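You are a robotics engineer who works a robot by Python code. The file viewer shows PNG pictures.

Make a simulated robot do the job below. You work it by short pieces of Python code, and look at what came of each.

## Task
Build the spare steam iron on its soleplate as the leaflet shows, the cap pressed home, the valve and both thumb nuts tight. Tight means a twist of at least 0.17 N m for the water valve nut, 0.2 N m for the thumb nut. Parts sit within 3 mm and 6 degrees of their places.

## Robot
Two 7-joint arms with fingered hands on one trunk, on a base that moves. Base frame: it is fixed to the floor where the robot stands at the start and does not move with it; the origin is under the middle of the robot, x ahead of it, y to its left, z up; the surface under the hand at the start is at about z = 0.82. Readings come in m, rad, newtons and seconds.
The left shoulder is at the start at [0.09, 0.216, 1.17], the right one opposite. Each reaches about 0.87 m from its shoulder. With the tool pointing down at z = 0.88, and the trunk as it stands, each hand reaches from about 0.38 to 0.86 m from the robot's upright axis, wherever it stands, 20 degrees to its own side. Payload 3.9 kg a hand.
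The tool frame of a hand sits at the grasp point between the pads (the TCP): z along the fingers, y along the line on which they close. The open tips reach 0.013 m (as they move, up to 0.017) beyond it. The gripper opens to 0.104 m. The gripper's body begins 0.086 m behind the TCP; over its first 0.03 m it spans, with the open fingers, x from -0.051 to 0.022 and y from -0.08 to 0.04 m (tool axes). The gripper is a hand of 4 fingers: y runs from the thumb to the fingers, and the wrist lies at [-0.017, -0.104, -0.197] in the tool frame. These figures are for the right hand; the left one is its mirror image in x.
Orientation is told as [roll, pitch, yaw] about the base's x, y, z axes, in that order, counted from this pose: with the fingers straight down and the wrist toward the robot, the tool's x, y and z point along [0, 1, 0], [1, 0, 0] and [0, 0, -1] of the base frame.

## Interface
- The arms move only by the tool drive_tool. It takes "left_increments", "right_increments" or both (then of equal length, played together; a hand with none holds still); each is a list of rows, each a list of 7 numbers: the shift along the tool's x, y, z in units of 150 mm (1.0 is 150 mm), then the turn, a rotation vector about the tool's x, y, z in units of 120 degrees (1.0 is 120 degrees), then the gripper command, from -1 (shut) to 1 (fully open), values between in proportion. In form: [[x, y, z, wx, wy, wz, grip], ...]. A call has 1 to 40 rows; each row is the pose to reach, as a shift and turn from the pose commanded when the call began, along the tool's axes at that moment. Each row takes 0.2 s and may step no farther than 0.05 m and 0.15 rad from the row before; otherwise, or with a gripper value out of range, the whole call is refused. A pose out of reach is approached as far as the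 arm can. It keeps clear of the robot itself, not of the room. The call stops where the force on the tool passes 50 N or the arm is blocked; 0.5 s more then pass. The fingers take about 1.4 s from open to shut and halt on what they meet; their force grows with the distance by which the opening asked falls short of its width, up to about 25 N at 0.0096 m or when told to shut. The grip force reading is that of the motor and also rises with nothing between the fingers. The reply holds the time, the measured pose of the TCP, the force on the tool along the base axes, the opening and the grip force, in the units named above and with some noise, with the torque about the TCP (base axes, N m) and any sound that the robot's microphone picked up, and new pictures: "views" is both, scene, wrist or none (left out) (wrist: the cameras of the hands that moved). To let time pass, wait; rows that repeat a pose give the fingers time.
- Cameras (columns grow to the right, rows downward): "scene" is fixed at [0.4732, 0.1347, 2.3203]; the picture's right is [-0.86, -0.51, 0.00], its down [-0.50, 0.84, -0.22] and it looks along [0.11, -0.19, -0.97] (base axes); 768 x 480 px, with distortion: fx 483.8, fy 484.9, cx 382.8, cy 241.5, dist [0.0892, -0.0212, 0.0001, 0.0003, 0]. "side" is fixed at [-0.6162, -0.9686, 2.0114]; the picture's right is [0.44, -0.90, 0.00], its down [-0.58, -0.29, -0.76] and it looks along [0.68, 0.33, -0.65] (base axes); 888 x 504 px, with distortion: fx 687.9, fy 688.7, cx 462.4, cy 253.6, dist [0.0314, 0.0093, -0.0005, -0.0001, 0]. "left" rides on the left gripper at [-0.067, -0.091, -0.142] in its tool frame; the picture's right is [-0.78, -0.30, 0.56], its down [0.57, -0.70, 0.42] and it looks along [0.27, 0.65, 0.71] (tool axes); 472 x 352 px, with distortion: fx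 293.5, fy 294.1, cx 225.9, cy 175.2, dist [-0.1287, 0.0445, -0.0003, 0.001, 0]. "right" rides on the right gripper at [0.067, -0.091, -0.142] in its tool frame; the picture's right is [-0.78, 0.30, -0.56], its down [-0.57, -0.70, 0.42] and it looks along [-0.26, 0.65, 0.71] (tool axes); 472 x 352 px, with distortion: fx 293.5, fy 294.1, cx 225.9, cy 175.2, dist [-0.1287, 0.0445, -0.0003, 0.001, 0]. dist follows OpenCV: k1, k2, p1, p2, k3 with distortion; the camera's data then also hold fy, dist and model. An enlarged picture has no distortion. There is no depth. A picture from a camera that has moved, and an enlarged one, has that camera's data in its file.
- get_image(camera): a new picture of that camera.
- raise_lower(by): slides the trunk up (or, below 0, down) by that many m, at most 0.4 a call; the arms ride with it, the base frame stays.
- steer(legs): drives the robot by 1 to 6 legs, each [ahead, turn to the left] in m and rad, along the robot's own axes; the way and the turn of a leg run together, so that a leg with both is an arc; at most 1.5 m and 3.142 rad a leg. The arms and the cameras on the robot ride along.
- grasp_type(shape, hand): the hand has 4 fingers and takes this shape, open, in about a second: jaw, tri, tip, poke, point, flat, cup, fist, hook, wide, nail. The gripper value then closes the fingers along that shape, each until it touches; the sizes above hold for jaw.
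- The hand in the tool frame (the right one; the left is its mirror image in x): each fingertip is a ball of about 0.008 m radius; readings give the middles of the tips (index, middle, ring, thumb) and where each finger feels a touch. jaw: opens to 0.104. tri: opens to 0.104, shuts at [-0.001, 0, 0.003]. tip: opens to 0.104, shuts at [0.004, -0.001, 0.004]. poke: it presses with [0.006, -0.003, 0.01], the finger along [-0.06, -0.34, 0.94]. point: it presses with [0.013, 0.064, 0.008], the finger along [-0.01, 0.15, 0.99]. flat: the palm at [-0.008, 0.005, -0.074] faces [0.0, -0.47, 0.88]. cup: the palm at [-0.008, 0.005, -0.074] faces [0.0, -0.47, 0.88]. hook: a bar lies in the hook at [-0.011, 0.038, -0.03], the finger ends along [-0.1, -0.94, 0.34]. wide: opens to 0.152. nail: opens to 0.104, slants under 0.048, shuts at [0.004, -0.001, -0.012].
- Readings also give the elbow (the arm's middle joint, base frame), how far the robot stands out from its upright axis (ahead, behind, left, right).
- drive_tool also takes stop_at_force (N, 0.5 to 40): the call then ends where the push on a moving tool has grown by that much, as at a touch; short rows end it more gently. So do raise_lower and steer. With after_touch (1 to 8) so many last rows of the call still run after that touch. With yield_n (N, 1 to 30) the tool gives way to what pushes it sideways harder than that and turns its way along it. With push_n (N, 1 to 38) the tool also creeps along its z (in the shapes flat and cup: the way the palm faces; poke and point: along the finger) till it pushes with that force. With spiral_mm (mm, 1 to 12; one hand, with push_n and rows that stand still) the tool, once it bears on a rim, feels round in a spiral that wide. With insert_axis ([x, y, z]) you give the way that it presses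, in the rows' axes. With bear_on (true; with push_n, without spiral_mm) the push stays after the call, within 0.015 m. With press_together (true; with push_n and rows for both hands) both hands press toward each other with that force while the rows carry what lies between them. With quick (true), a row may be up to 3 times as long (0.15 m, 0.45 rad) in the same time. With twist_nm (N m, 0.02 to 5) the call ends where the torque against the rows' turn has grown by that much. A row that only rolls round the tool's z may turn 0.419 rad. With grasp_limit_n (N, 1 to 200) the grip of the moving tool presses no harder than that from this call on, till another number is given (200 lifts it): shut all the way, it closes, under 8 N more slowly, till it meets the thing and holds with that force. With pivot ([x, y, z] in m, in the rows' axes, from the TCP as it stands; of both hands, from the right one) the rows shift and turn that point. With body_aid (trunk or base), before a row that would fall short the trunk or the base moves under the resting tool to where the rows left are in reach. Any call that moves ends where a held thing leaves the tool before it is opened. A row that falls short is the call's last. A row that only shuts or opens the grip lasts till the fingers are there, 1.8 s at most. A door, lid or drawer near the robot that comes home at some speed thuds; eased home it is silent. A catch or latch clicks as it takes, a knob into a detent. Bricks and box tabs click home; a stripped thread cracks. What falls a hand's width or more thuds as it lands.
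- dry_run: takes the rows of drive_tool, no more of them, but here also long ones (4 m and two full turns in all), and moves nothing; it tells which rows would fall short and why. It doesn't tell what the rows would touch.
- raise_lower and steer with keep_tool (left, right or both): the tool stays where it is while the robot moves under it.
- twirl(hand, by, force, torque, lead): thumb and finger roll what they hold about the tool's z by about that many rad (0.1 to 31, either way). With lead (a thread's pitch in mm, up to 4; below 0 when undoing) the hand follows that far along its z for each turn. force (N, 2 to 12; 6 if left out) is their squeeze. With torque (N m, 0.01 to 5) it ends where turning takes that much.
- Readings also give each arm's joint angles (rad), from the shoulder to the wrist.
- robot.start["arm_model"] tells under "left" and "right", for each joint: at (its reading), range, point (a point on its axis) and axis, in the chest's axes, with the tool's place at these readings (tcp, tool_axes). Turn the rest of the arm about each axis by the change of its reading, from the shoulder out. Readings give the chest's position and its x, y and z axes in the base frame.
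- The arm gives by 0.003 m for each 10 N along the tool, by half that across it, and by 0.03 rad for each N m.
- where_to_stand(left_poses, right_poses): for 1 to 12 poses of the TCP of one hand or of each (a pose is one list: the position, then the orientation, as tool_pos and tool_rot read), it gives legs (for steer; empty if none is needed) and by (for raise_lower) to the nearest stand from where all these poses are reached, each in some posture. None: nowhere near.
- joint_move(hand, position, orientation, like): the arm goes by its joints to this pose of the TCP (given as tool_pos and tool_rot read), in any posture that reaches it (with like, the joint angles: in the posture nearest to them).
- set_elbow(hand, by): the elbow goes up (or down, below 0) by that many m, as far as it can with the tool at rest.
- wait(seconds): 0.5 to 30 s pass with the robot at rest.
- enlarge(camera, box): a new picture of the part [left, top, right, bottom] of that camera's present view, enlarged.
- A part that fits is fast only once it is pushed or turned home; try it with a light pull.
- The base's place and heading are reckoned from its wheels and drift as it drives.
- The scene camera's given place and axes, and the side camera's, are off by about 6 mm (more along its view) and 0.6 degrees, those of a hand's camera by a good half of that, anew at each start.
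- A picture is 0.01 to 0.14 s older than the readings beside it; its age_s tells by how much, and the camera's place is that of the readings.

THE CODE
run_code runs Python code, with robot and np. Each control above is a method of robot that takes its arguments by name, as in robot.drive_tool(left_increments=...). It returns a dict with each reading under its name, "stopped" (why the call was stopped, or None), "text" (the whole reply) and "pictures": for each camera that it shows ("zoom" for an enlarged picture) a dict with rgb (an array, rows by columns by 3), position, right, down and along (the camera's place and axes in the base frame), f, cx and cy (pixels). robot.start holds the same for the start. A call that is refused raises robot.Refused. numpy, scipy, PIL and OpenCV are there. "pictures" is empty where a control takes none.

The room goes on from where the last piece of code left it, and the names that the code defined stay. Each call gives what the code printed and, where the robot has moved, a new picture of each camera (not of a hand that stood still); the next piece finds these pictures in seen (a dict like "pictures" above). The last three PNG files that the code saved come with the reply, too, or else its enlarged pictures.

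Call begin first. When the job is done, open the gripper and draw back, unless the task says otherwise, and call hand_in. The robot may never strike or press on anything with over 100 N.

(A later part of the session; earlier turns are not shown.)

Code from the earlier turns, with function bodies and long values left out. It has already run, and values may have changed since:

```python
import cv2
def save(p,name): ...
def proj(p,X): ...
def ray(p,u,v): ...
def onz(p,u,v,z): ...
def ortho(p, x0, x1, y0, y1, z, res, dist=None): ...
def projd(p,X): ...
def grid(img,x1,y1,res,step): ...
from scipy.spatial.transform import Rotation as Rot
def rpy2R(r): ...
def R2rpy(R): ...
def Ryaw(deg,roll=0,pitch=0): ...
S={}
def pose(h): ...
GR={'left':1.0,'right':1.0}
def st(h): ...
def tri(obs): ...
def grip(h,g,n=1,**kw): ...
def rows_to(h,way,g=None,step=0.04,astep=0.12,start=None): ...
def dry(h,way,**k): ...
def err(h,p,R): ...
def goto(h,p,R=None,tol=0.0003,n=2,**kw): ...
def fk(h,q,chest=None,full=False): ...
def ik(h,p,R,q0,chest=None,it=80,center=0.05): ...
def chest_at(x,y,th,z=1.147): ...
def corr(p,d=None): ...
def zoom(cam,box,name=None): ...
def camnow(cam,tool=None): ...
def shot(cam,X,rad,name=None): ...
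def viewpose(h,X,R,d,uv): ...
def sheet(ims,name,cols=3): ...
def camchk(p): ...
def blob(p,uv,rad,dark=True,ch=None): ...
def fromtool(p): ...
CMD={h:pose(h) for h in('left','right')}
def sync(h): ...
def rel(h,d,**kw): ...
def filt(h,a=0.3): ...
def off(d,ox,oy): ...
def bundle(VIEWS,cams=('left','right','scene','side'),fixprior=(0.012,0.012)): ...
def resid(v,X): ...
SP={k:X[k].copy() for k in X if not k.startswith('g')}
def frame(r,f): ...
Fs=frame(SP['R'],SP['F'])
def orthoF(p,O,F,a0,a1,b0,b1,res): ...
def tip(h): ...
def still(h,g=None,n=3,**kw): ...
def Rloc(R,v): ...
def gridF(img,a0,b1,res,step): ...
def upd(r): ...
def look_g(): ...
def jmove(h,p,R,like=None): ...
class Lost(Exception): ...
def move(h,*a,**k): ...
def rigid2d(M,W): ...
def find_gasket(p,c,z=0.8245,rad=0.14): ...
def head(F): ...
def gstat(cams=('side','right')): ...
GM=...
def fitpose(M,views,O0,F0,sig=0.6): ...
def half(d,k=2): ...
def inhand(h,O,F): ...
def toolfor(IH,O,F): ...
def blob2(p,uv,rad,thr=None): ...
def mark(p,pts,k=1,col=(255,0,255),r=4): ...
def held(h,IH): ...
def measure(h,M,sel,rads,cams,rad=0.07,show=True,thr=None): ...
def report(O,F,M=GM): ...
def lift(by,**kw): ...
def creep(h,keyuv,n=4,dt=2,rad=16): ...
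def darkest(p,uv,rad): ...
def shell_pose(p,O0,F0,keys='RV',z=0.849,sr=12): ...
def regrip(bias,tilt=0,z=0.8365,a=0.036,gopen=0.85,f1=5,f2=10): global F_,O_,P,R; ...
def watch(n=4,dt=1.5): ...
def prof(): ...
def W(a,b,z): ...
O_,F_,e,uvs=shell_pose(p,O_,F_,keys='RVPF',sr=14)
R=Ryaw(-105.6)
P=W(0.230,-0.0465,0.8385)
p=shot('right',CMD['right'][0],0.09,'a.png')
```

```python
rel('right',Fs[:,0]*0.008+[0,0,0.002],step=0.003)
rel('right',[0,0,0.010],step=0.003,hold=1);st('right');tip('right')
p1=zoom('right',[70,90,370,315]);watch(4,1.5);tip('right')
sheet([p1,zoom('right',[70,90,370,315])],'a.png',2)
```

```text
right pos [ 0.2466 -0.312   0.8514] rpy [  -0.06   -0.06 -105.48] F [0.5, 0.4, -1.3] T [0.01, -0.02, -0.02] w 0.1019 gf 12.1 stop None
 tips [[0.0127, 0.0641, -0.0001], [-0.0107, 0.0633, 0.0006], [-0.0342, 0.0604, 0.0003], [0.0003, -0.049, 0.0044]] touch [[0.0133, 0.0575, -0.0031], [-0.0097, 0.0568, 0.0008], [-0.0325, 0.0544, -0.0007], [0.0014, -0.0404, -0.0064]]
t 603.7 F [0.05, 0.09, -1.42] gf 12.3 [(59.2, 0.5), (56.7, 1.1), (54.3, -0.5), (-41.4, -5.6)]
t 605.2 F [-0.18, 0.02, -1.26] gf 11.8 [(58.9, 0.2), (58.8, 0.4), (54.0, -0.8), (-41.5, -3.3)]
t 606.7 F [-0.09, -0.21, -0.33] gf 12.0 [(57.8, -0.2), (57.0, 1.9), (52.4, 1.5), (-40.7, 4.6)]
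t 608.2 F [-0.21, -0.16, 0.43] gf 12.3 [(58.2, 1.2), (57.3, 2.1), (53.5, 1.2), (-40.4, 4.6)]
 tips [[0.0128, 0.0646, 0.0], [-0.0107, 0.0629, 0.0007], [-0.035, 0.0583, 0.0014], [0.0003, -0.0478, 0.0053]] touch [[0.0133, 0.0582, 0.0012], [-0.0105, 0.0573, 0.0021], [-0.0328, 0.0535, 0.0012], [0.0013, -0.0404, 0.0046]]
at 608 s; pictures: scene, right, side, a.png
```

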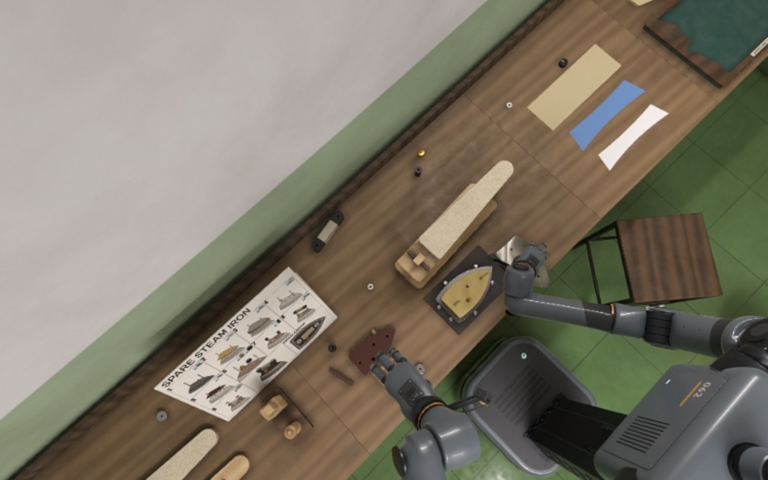

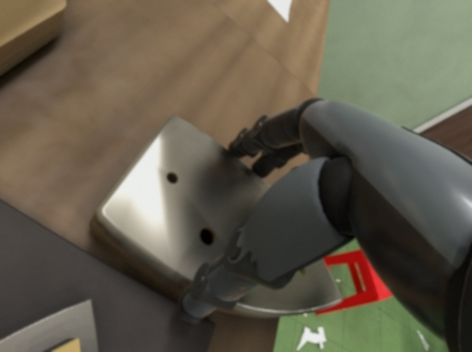

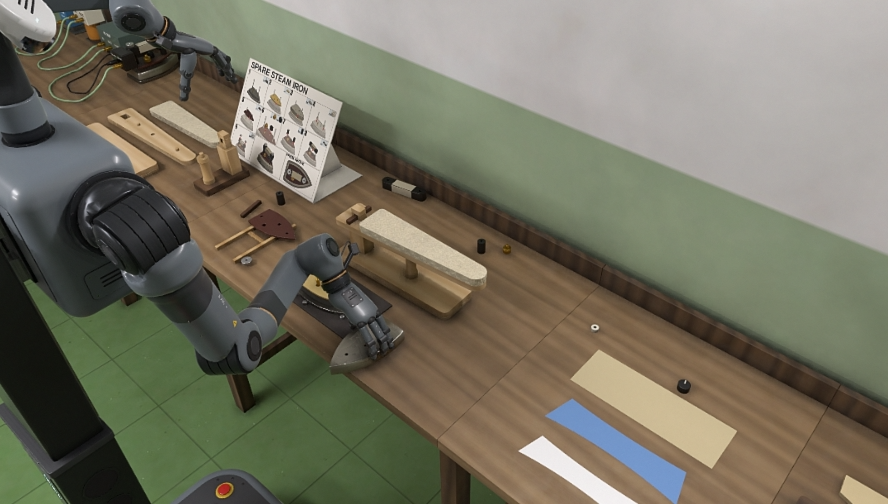

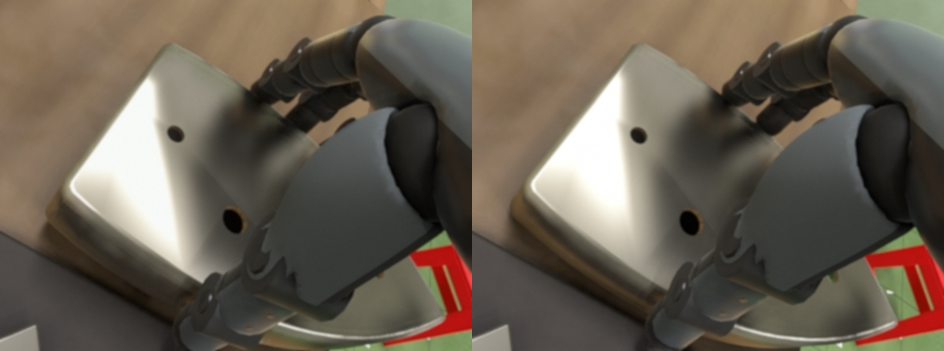

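```python
def regrip2(bias,a,z,f=12):
    global O_,F_,P,R
    rel('right',[0,0,0.842-CMD['right'][0][2]],step=0.003)
    still('right',g=0.8,n=4,grasp_limit_n=200)
    move('right',[*CMD['right'][0][:2],0.858],step=0.005,hold=2);filt('right')
    p=shot('right',CMD['right'][0],0.08);O_,F_,e,uvs=shell_pose(p,O_,F_);print((O_-SP['R'])@Fs,head(F_),e)
    R=Ryaw(-105.6);b=(O_+F_[:,0]*a-SP['R'])@Fs[:,1]
    P=W(0.2395-bias,b,z)
    move('right',[P[0],P[1],0.858],R,step=0.005,g=0.85)
    move('right',P,R,step=0.004)
    still('right',g=-1,n=8,grasp_limit_n=f)
    for i in range(6):
        still('right',n=3)
        if S['right_finger_force']>f-1.5:break
    still('right',n=3);st('right');tip('right')
regrip2(0.0055,0.028,0.8365)
rel('right',Fs[:,0]*0.006+[0,0,0.003],step=0.003)
rel('right',[0,0,0.010],step=0.003,hold=1);st('right');tip('right')
p1=zoom('right',[70,90,370,315]);watch(4,1.5);tip('right')
sheet([p1,zoom('right',[70,90,370,315])],'a.png',2)
```

```text
off by [-0.7821 -0.7044  4.6   ]
[ 0.2479 -0.0017 -0.1092] 162.41133100270667 [0. 0.]
right pos [ 0.2636 -0.3132  0.8366] rpy [  -0.17   -0.11 -105.6 ] F [-0.7, -1.7, 3.2] T [-0.06, -0.01, -0.02] w 0.1002 gf 12.2 stop None
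 tips [[0.013, 0.0629, 0.0002], [-0.0114, 0.0621, 0.0032], [-0.0353, 0.0613, -0.0005], [-0.0004, -0.0512, 0.0043]] touch [[0.0131, 0.056, -0.0099], [-0.0105, 0.0566, 0.0036], [-0.0339, 0.0546, -0.0027], [0.0009, -0.0436, -0.0101]]
right pos [ 0.2604 -0.3166  0.8479] rpy [  -0.23    0.11 -105.48] F [0.5, 0.6, -1.9] T [-0.01, -0.04, 0.02] w 0.1011 gf 12.0 stop None
 tips [[0.0127, 0.062, 0.0007], [-0.0114, 0.0621, 0.0032], [-0.034, 0.0585, 0.0001], [0.0005, -0.0505, 0.0043]] touch [[0.0121, 0.0553, -0.0085], [-0.0103, 0.056, 0.0026], [-0.0342, 0.0533, -0.0021], [0.0015, -0.044, -0.0104]]
t 626.9 F [-0.04, 0.14, -1.29] gf 11.9 [(56.1, -9.3), (56.3, 3.5), (53.8, -2.5), (-42.9, -9.4)]
t 628.4 F [0.19, -0.14, -1.72] gf 12.0 [(55.4, -8.2), (55.5, 2.5), (54.1, -3.2), (-43.0, -9.1)]
t 629.9 F [-0.24, 0.3, -0.58] gf 11.5 [(54.5, -7.5), (56.1, 3.0), (53.6, 0.9), (-44.6, 0.7)]
t 631.4 F [-0.12, 0.05, -0.25] gf 12.4 [(55.2, -6.5), (55.3, 3.2), (52.6, 1.2), (-44.0, 0.6)]
 tips [[0.0133, 0.0617, 0.0013], [-0.0114, 0.0621, 0.0032], [-0.0348, 0.059, 0.0012], [0.0005, -0.0505, 0.0043]] touch [[0.0118, 0.0552, -0.0065], [-0.0112, 0.0553, 0.0032], [-0.0342, 0.0526, 0.0012], [0.0, -0.044, 0.0006]]
at 631 s; pictures: scene, right, side, a.png
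```

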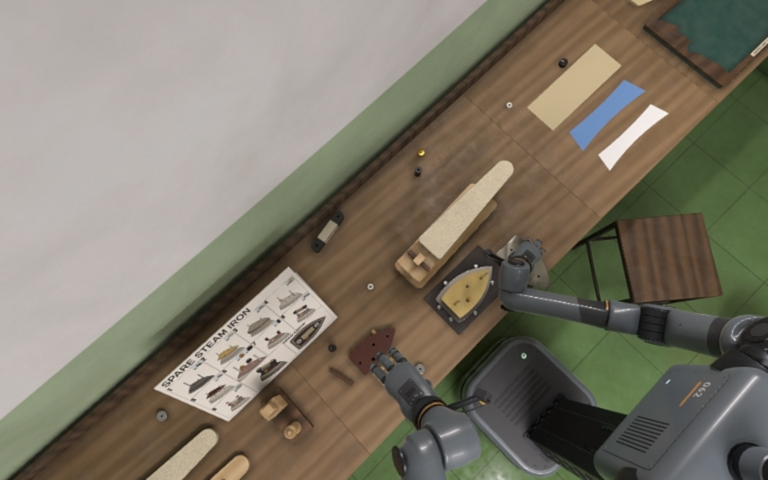

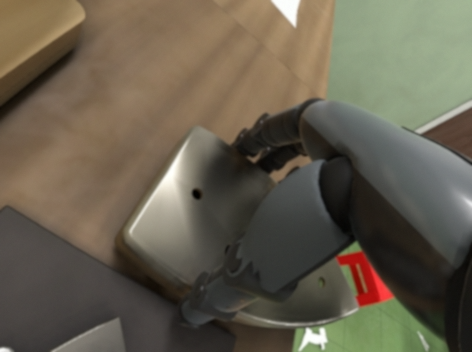

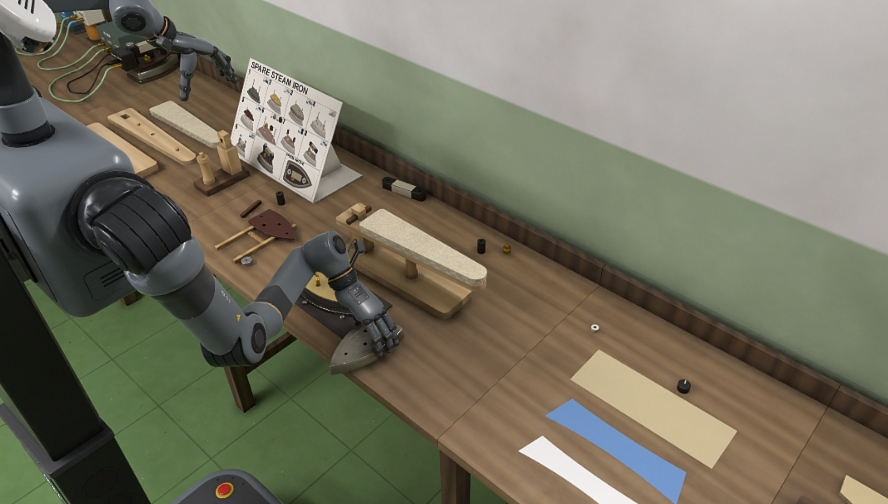

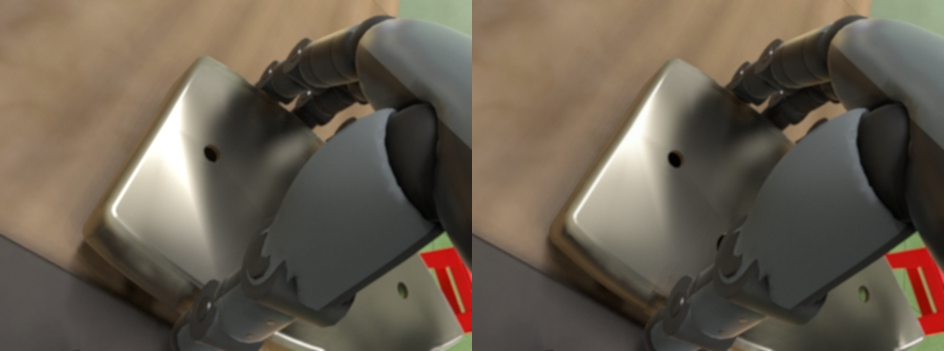

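```python
rel('right',[0,0,-0.007],step=0.003)
ql=S['left_joint angles'];print(ql)
for cz in(1.15,1.23,1.3):
  for a,b,yaw in[(0.30,-0.03,-15.6),(0.29,-0.04,-45),(0.28,-0.05,-60)]:
    o=[]
    for z in(0.838,0.99):
        c=chest_at(-0.145,0,-0.254,cz);q,e,m=ik('left',W(a,b,z),Ryaw(yaw),[1.7,0.7,-1.5,1.2,-1.8,1.2,-1.8],c);o.append((round(float(e),3),round(float(m),2),q.round(1).tolist(),fk('left',q,c,True)[2][3].round(2).tolist()))
    print(cz,a,b,yaw,o)
```

```text
[1.375, 1.929, -1.236, 2.117, -1.578, 0.984, -2.525]
1.15 0.3 -0.03 -15.6 [(0.0, 0.27, [1.9, -0.1, -1.7, 1.0, -1.9, 1.1, -1.5], [0.19, -0.03, 1.19]), (0.0, 0.46, [2.1, 0.1, -1.6, 1.1, -1.6, 1.3, -1.6], [0.19, -0.0, 1.28])]
1.15 0.29 -0.04 -45 [(0.0, 0.48, [1.8, 0.1, -1.7, 1.3, -1.9, 0.8, -1.8], [0.23, 0.02, 1.2]), (0.0, 0.66, [2.0, 0.3, -1.6, 1.4, -1.7, 1.0, -2.0], [0.23, 0.05, 1.28])]
1.15 0.28 -0.05 -60 [(0.0, 0.58, [1.8, 0.2, -1.7, 1.3, -1.9, 0.7, -2.1], [0.25, 0.04, 1.2]), (0.0, 0.67, [1.9, 0.4, -1.5, 1.4, -1.7, 0.9, -2.3], [0.25, 0.08, 1.26])]
1.23 0.3 -0.03 -15.6 [(0.0, 0.15, [1.7, -0.3, -1.8, 0.8, -2.0, 1.1, -1.5], [0.18, -0.04, 1.21]), (0.0, 0.37, [2.0, -0.0, -1.7, 1.1, -1.7, 1.2, -1.5], [0.19, -0.02, 1.32])]
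1.23 0.29 -0.04 -45 [(0.0, 0.36, [1.7, -0.0, -1.8, 1.1, -2.1, 0.8, -1.8], [0.22, 0.0, 1.23]), (0.0, 0.58, [1.9, 0.2, -1.7, 1.3, -1.8, 0.9, -1.9], [0.23, 0.03, 1.32])]
1.23 0.28 -0.05 -60 [(0.0, 0.46, [1.6, 0.1, -1.8, 1.2, -2.0, 0.6, -2.1], [0.24, 0.03, 1.23]), (0.0, 0.68, [1.8, 0.3, -1.6, 1.4, -1.8, 0.8, -2.2], [0.25, 0.06, 1.32])]
1.3 0.3 -0.03 -15.6 [(0.0, 0.01, [1.4, -0.4, -1.8, 0.6, -2.1, 1.0, -1.5], [0.15, -0.04, 1.22]), (0.0, 0.27, [1.9, -0.1, -1.7, 1.0, -1.8, 1.1, -1.5], [0.19, -0.03, 1.34])]
1.3 0.29 -0.04 -45 [(0.0, 0.25, [1.5, -0.1, -1.9, 0.9, -2.2, 0.7, -1.8], [0.2, -0.0, 1.24]), (0.0, 0.48, [1.8, 0.1, -1.7, 1.3, -1.9, 0.8, -1.8], [0.23, 0.02, 1.36])]
1.3 0.28 -0.05 -60 [(0.0, 0.35, [1.5, -0.0, -1.9, 1.0, -2.1, 0.5, -2.1], [0.22, 0.02, 1.25]), (0.0, 0.58, [1.8, 0.2, -1.7, 1.3, -1.9, 0.7, -2.1], [0.25, 0.04, 1.35])]
at 632 s; pictures: scene, right, side
```

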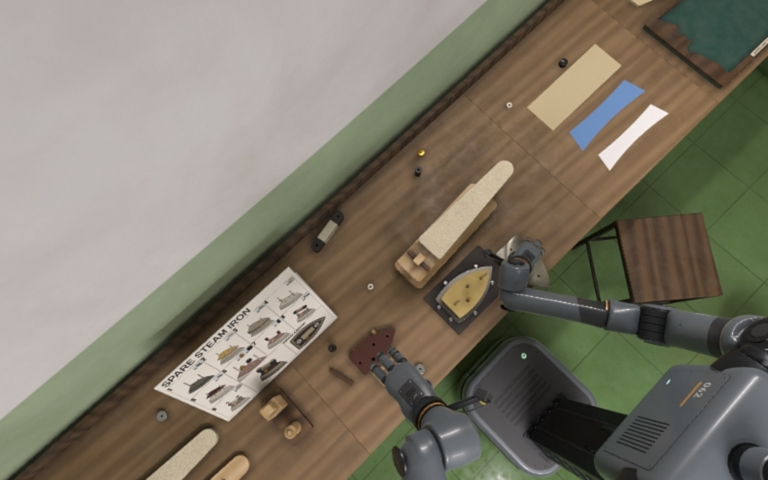

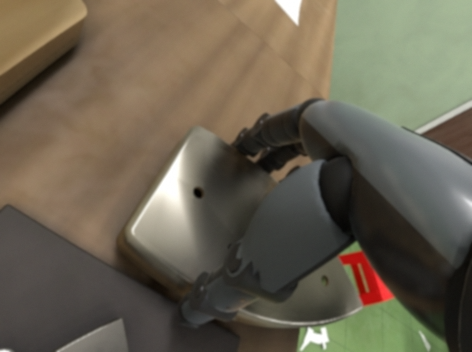

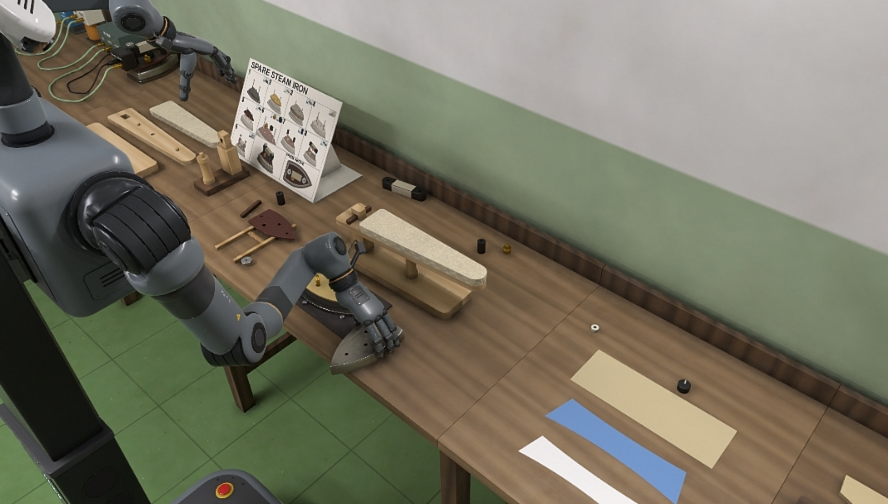

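```python
move('right',W(0.275,-0.03,0.841),step=0.01)
move('right',W(0.275,-0.035,0.841),Ryaw(-15.6),astep=0.08,check=True)
move('right',W(0.256,-0.035,0.841),step=0.01);st('right')
still('right',g=0.7,n=4,grasp_limit_n=200)
rel('right',[0,0,0.06],step=0.015)
move('right',[0.16,-0.72,1.20],Ryaw(-15),check=True);filt('right')
lift(-0.24);print(S['chest position'],S['right_elbow']);st('left');st('right')
upd(robot.grasp_type(shape='wide',hand='left'));GR['left']=0.7
O_=W(0.228,-0.03,0.849);F_=Fs.copy()
p=shot('scene',W(0.28,-0.03,0.84),0.1);O_,F_,e,uvs=shell_pose(p,O_,F_,keys='RVPF',sr=14);print(O_,(O_-SP['R'])@Fs,head(F_),e);save(mark(p,uvs),'c.png')
```

```text
right pos [ 0.2501 -0.3324  0.8424] rpy [ -0.06   0.11 -15.53] F [0.1, -2.1, 3.2] T [0.08, 0.06, -0.05] w 0.1017 gf 12.1 stop None
[-0.1451, -0.0011, 1.1628] [-0.1238, -0.4646, 1.3351]
left pos [0.4007 0.1503 1.0512] rpy [ -0.17  -0.11 -15.01] F [-0.8, 0.5, -1.3] T [0.02, 0.01, -0.03] w 0.1036 gf 0.2 stop None
right pos [ 0.159  -0.7213  0.9604] rpy [  0.17   0.06 -15.3 ] F [0.1, -1.1, 0.7] T [-0.01, 0.0, -0.07] w 0.1293 gf 0.0 stop None
[ 0.2653 -0.3065  0.849 ] [ 0.2285 -0.0292 -0.1092] -107.07117187090216 [0.0002 0.0001 0.0001 0.0001]
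at 651 s; pictures: scene, right, left, side, c.png
```

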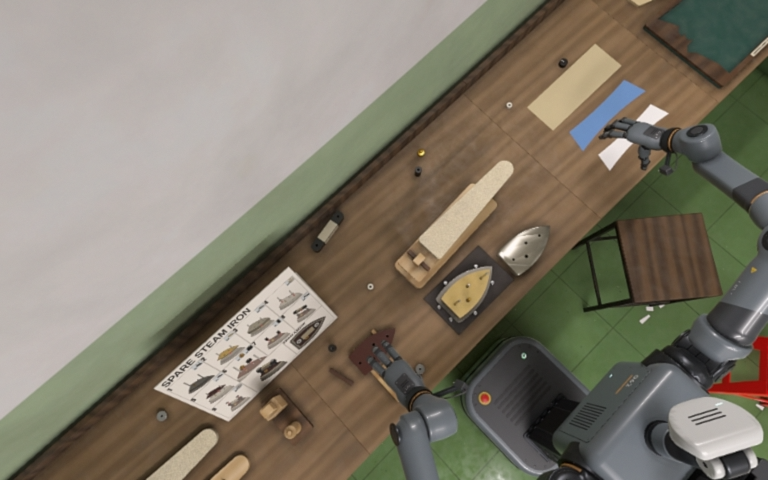

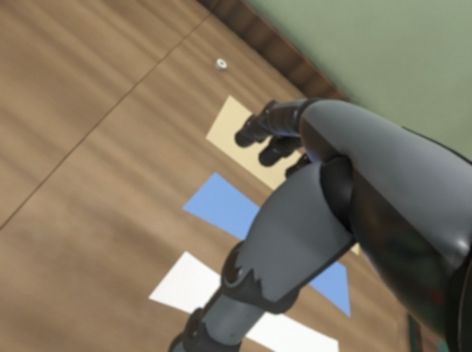

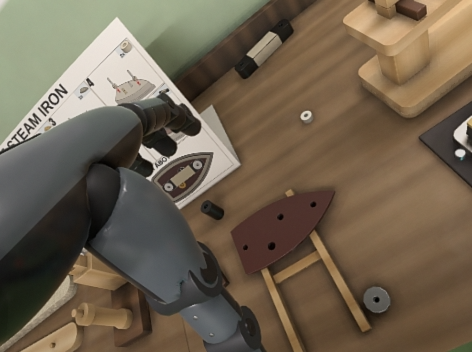

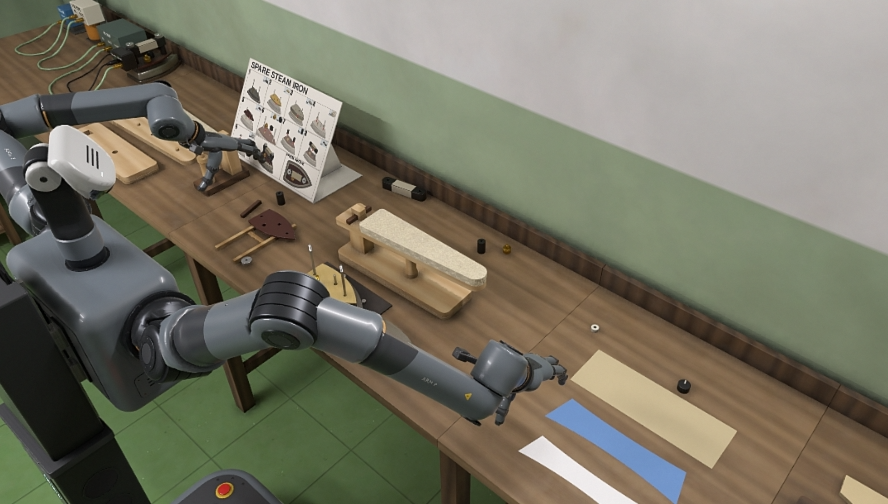

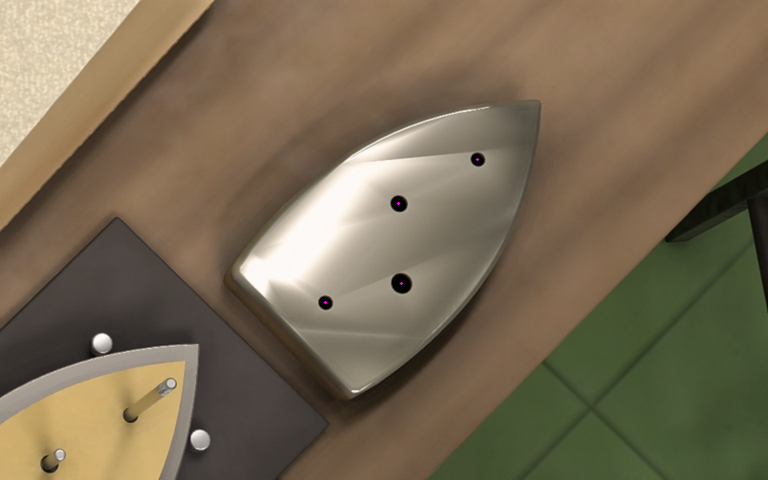

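```python
def watchh(h,n=4,dt=1.5):
    for i in range(n):
        r=upd(robot.wait(seconds=dt));print('t',S['time'],'F',r[h+'_mean force'],'gf',S[h+'_finger_force'],[None if t is None else (round(t[1]*1000,1),round(t[2]*1000,1)) for t in S.get(h+'_touch',[])])
def closeon(h,f,n=8):
    still(h,g=-1,n=n,grasp_limit_n=f)
    for i in range(8):
        if S[h+'_finger_force']>f-1.5:break
        still(h,n=3)
    still(h,n=2);st(h);tip(h)
def gripL(a,bias,tilt,z,f):
    global P,R
    R=Rloc(Ryaw(head(F_)+90),[np.radians(-tilt),0,0]);P=O_+F_[:,0]*a-F_[:,1]*bias;P[2]=z
    move('left',[P[0],P[1],0.868],R,step=0.01,g=0.75,hold=1);filt('left')
    move('left',P,R,step=0.004)
    closeon('left',f)
R=Ryaw(-17);P=W(0.308,-0.036,0.88)
move('left',P,R,via=[(W(0.05,-0.06,1.05),R),(W(0.30,-0.04,1.02),R)],hold=1,check=True);filt('left');print(S['left_joint angles'],S['left_elbow'])
gripL(0.080,0.006,3,0.8385,14)
rel('left',[0,0,0.003],step=0.003);rel('left',[0,0,0.010],step=0.003,hold=1);st('left');tip('left')
p1=zoom('left',[140,90,440,315]);watchh('left',5,1.5);tip('left')
sheet([p1,zoom('left',[140,90,440,315])],'a.png',2)
```

```text
[1.7, -0.082, -1.461, 1.054, -2.115, 1.326, -1.587] [0.2071, -0.0152, 1.1731]
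left pos [ 0.2359 -0.3823  0.8386] rpy [ -0.06  -3.04 -17.13] F [0.4, -0.2, -0.3] T [0.01, -0.01, 0.02] w 0.0892 gf 14.0 stop None
 tips [[-0.0105, 0.0497, 0.0055], [0.0118, 0.0542, 0.0041], [0.0347, 0.058, 0.001], [0.0, -0.0485, 0.0042]] touch [[-0.0093, 0.0426, -0.0082], [0.0118, 0.0488, 0.0032], [0.0352, 0.0524, -0.0026], [0.0016, -0.0421, 0.0006]]
left pos [ 0.2377 -0.3809  0.8505] rpy [ -0.17  -3.04 -17.25] F [-0.2, 0.3, -1.5] T [-0.06, 0.06, 0.0] w 0.0893 gf 13.4 stop None
 tips [[-0.0114, 0.0508, 0.0046], [0.0118, 0.0542, 0.0041], [0.0347, 0.058, 0.001], [0.0, -0.0485, 0.0042]] touch [[-0.0105, 0.0427, -0.0076], [0.0116, 0.0484, 0.0036], [0.035, 0.0528, -0.0036], [0.0021, -0.0422, -0.0003]]
t 666.0 F [-0.09, -0.11, -1.44] gf 13.7 [(42.3, -6.8), (47.5, 3.5), (51.6, -2.2), (-42.2, 0.3)]
t 667.5 F [0.04, -0.06, -1.48] gf 14.3 [(42.4, -6.6), (48.2, 4.2), (51.2, -2.0), (-42.0, 0.7)]
t 669.0 F [-0.11, 0.02, -1.39] gf 14.1 [(41.9, -7.0), (47.9, 3.6), (51.5, -2.2), (-42.0, 0.5)]
t 670.5 F [0.1, 0.12, -1.46] gf 14.3 [(42.1, -7.6), (48.3, 3.5), (51.6, -2.0), (-42.1, 0.5)]
t 672.0 F [0.17, 0.03, -1.53] gf 14.1 [(41.8, -6.9), (48.4, 4.4), (51.6, -1.9), (-42.1, 0.9)]
 tips [[-0.0112, 0.0501, 0.0056], [0.0107, 0.0527, 0.0037], [0.0347, 0.0567, 0.0011], [-0.0004, -0.0491, 0.0042]] touch [[-0.0103, 0.0418, -0.0069], [0.0116, 0.0484, 0.0044], [0.0357, 0.0516, -0.0019], [0.001, -0.0421, 0.0009]]
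at 672 s; pictures: scene, left, side, a.png
```

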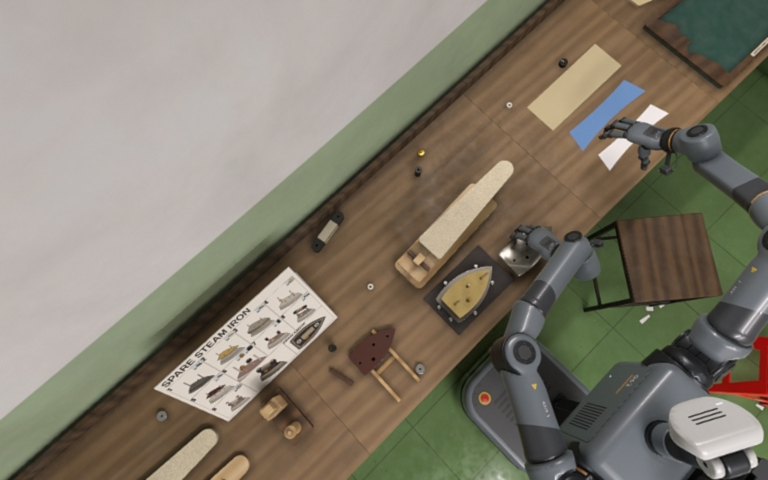

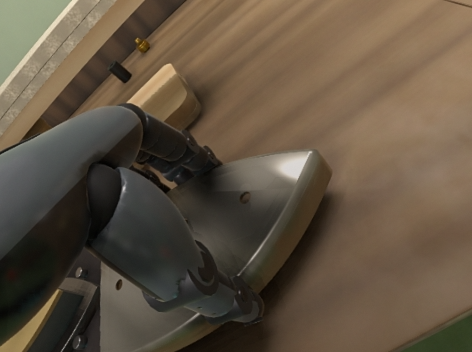

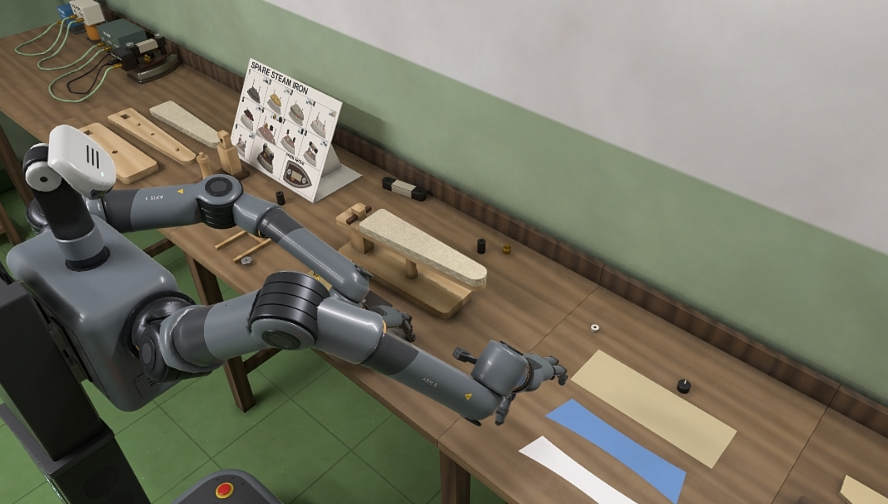

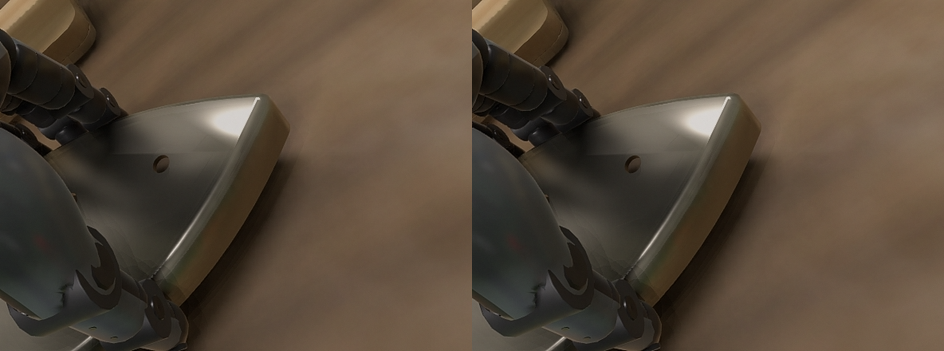

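```python
r=upd(robot.set_elbow(hand='right',by=-0.3));print(S['right_elbow'],r['stopped']);tip('left')
Pc=O_+F_[:,0]*0.06+[0,0,0.012]
p1=zoom('left',[80,110,380,335]);p2=shot('side',Pc,0.07);p3=shot('scene',Pc,0.07)
save(cv2.resize(p1['rgb'],None,fx=2,fy=2,interpolation=cv2.INTER_CUBIC),'a.png');save(p2,'b.png');save(p3,'c.png')
```

```text
[-0.1972, -0.5003, 1.2589] None
 tips [[-0.0118, 0.052, 0.0047], [0.0107, 0.0527, 0.0037], [0.0347, 0.0567, 0.0011], [-0.0004, -0.0491, 0.0042]] touch [[-0.0093, 0.0431, -0.008], [0.0127, 0.048, 0.0038], [0.0343, 0.0508, -0.0025], [0.0012, -0.0428, 0.0011]]
at 675 s; pictures: scene, side, a.png, b.png, c.png
```

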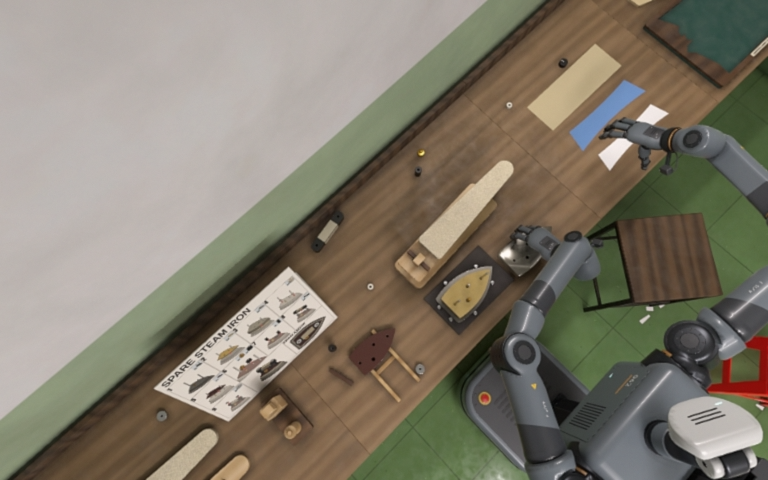

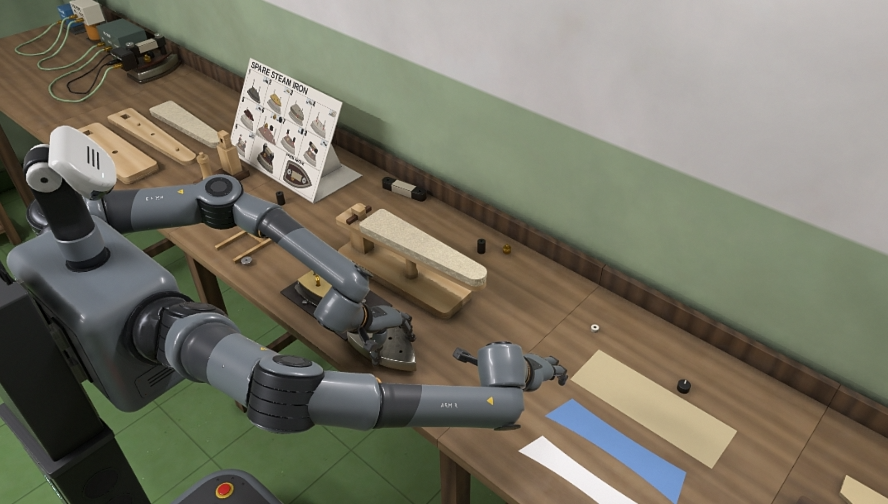

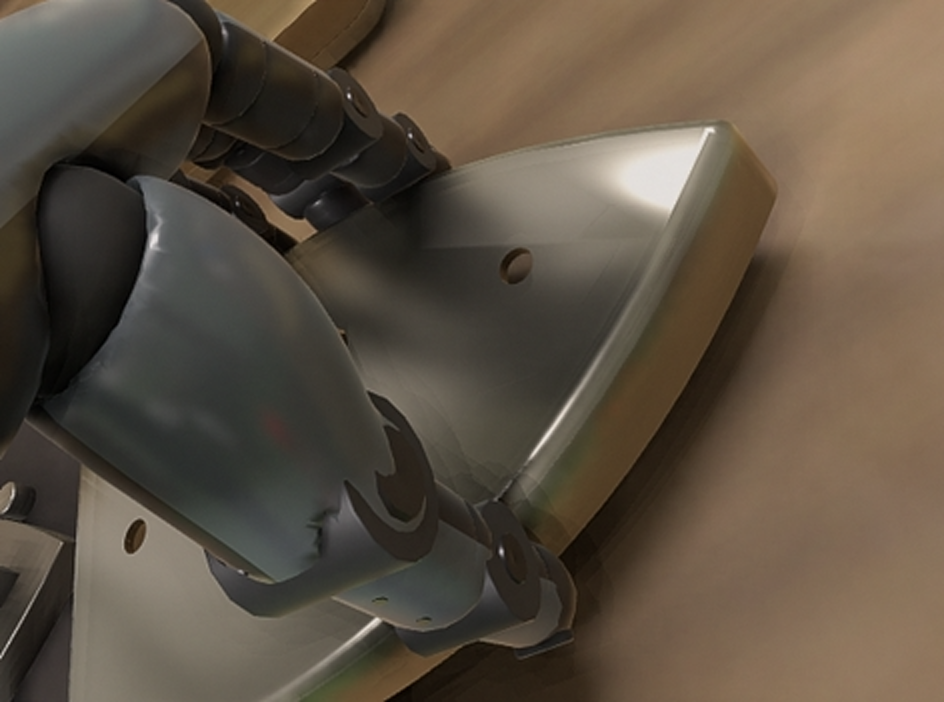

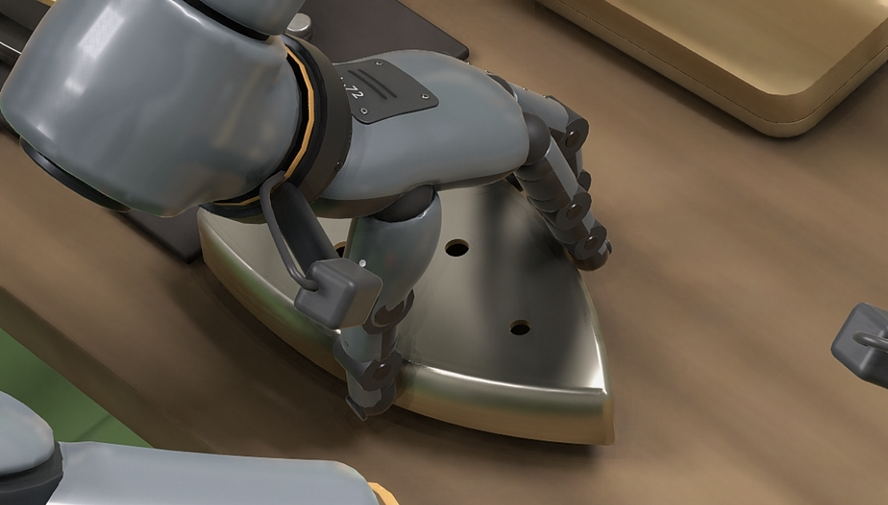

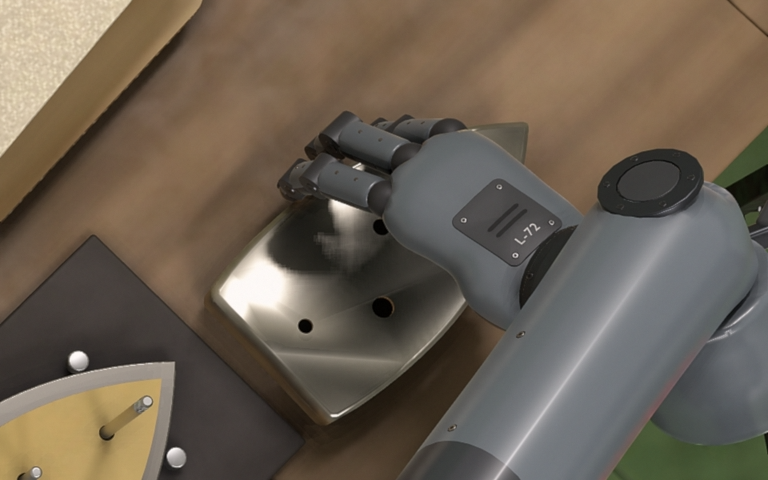

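```python
views=[(p3,dict(R=(305.5,326),V=(384,307))),(p2,dict(P=(457,247.5),F=(520,327))),(p1,half(dict(F=(515.5,265.5),R=(135,536.5))))]
Oh,Fh=fitpose(GM,views,O_+[0,0,0.012],F_);print(Oh,np.degrees(Rot.from_matrix(Fs.T@Fh).as_rotvec()))
IH=inhand('left',Oh,Fh)
rv=Rot.from_matrix(Fs.T@Fh).as_rotvec();assert np.abs(rv).max()<0.1
Pt,Rt=toolfor(IH,SP['R']+[0,0,0.008],Fs);print(Pt,np.degrees(R2rpy(Rt)))
p0=CMD['left'][0]
move('left',Pt+[0,0,0.036],Rt,via=[([p0[0],p0[1],Pt[2]+0.036],Rt)],step=0.02,check=True)
move('left',Pt,Rt,step=0.008,hold=2);st('left');tip('left')
Oh,Fh=held('left',IH);Pc=Oh+Fs[:,0]*0.06
p1=zoom('left',[80,110,380,335]);p2=shot('side',Pc,0.07);p3=shot('scene',Pc,0.07)
save(cv2.resize(p1['rgb'],None,fx=2,fy=2,interpolation=cv2.INTER_CUBIC),'a.png');save(p2,'b.png');save(p3,'c.png')
```

```text
res px [ 0.3 -0.  -0.3 -0.  -0.   0.1 -0.  -0.3  0.2  0.1 -0.  -0.1]
[ 0.2632 -0.3019  0.8592] [-2.3072 -1.5246 -2.4571]
[ 0.3315 -0.1745  0.9562] [  1.5416  -5.2984 -14.7251]
left pos [ 0.3321 -0.1757  0.9555] rpy [  1.43  -5.04 -14.61] F [-0.2, -0.5, -1.8] T [-0.05, -0.01, -0.04] w 0.0889 gf 13.4 stop None
 tips [[-0.0108, 0.0504, 0.0049], [0.0105, 0.0518, 0.0032], [0.0341, 0.0562, 0.0011], [0.0, -0.0497, 0.0036]] touch [[-0.0104, 0.0413, -0.004], [0.013, 0.0465, 0.004], [0.0351, 0.0496, -0.0007], [0.0012, -0.0425, 0.003]]
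at 681 s; pictures: scene, left, side, a.png, b.png, c.png
```

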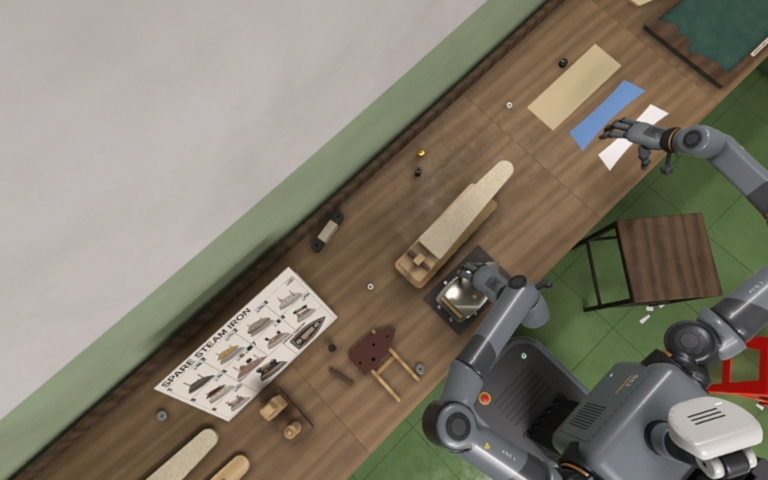

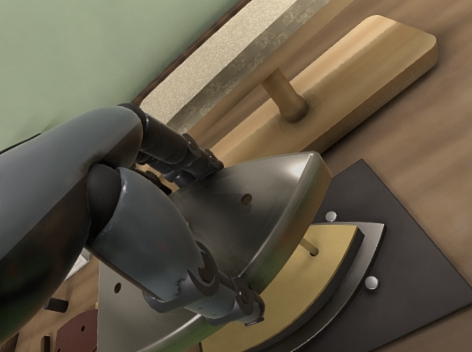

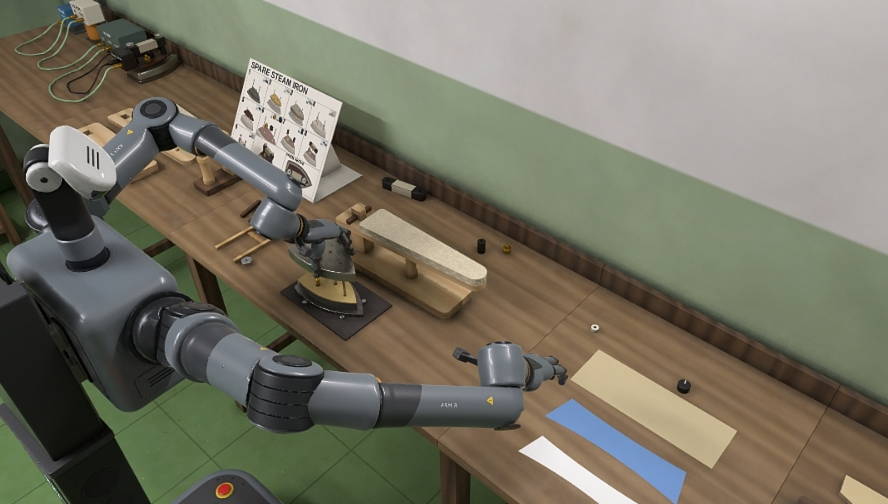

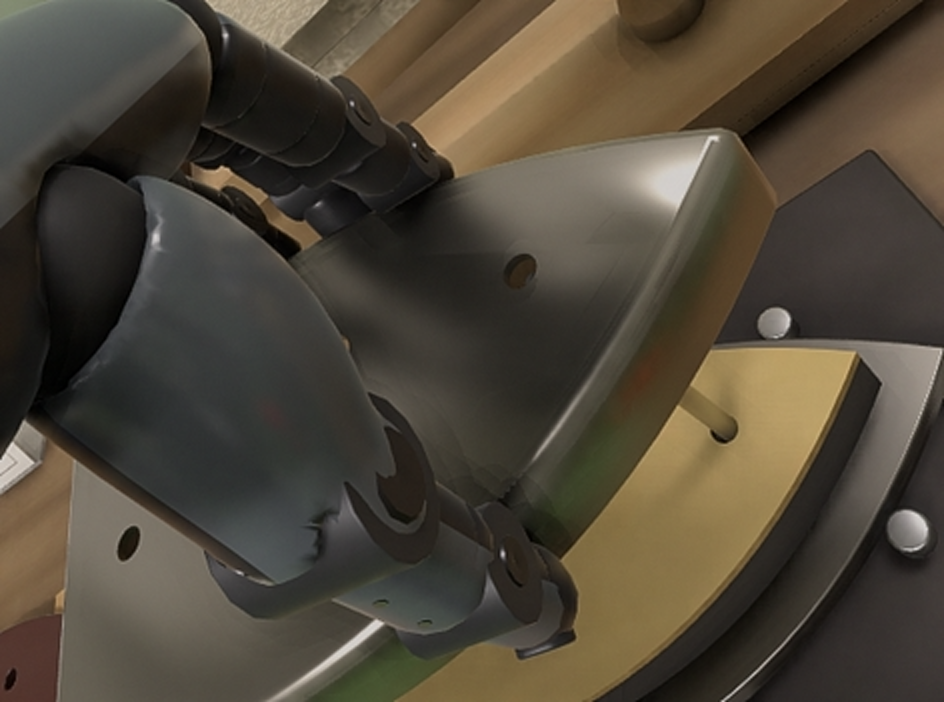

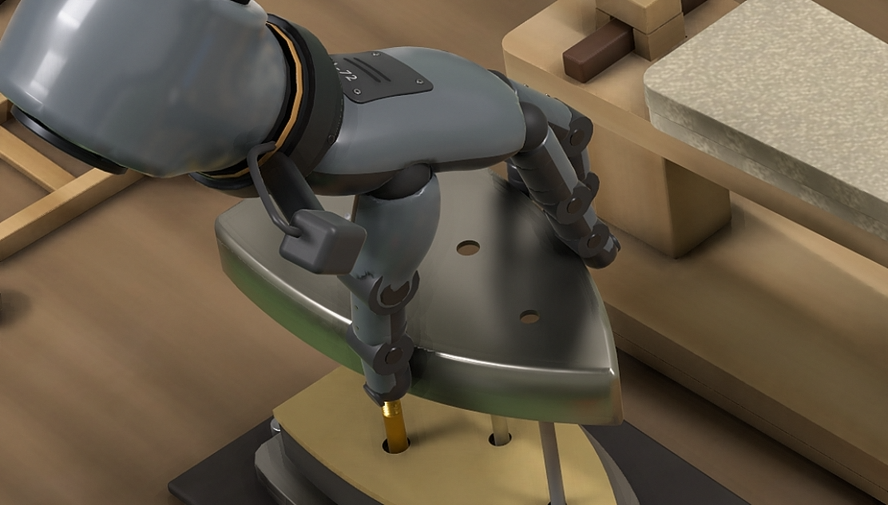

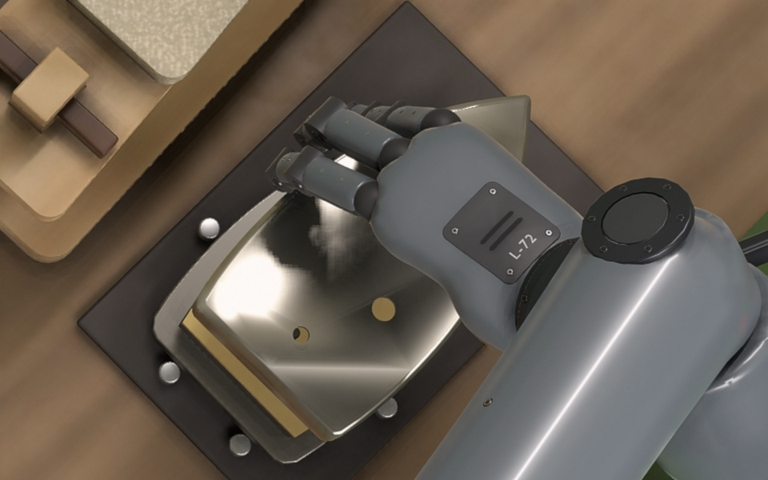

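```python
views=[(p3,dict(R=(301,335.5),V=(384,309))),(p2,dict(P=(468.5,247.5),F=(529.5,316.5))),(p1,half(dict(F=(520,271),R=(128.5,543))))]
O,F=fitpose(GM,views,*held('left',IH));report(O,F)
IH=inhand('left',O,F)
Pt,Rt=toolfor(IH,SP['R']+[0,0,0.0065],Fs)
move('left',Pt,Rt,hold=1)
move('left',Pt-[0,0,0.018],step=0.002,stop_at_force=2.5);st('left');tip('left')
Oh,Fh=held('left',IH);Pc=Oh+Fs[:,0]*0.06
p1=zoom('left',[80,110,380,335]);p2=shot('side',Pc,0.07);p3=shot('scene',Pc,0.07)
save(cv2.resize(p1['rgb'],None,fx=2,fy=2,interpolation=cv2.INTER_CUBIC),'a.png');save(p2,'b.png');save(p3,'c.png')
```

```text
res px [-0.  -0.6  0.   0.1 -0.2  0.1  0.3 -0.2  0.   0.2 -0.   0.3]
R hole - stud (a,b,z) mm [ 0.05 -2.69  9.05]
F hole - stud (a,b,z) mm [ 0.02 -0.25  5.24]
tilt deg [-0.47  1.82  1.26]
left pos [ 0.3325 -0.1748  0.9377] rpy [  0.    -5.61 -15.87] F [-0.6, 0.7, -0.6] T [-0.03, 0.01, 0.01] w 0.0888 gf 14.1 stop None
 tips [[-0.0108, 0.0504, 0.0049], [0.0105, 0.0518, 0.0032], [0.0341, 0.0562, 0.0011], [0.0, -0.0489, 0.0028]] touch [[-0.01, 0.0416, -0.0038], [0.0116, 0.0466, 0.0041], [0.0354, 0.0503, -0.0008], [0.0004, -0.0434, 0.0043]]
at 685 s; pictures: scene, left, side, a.png, b.png, c.png
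```

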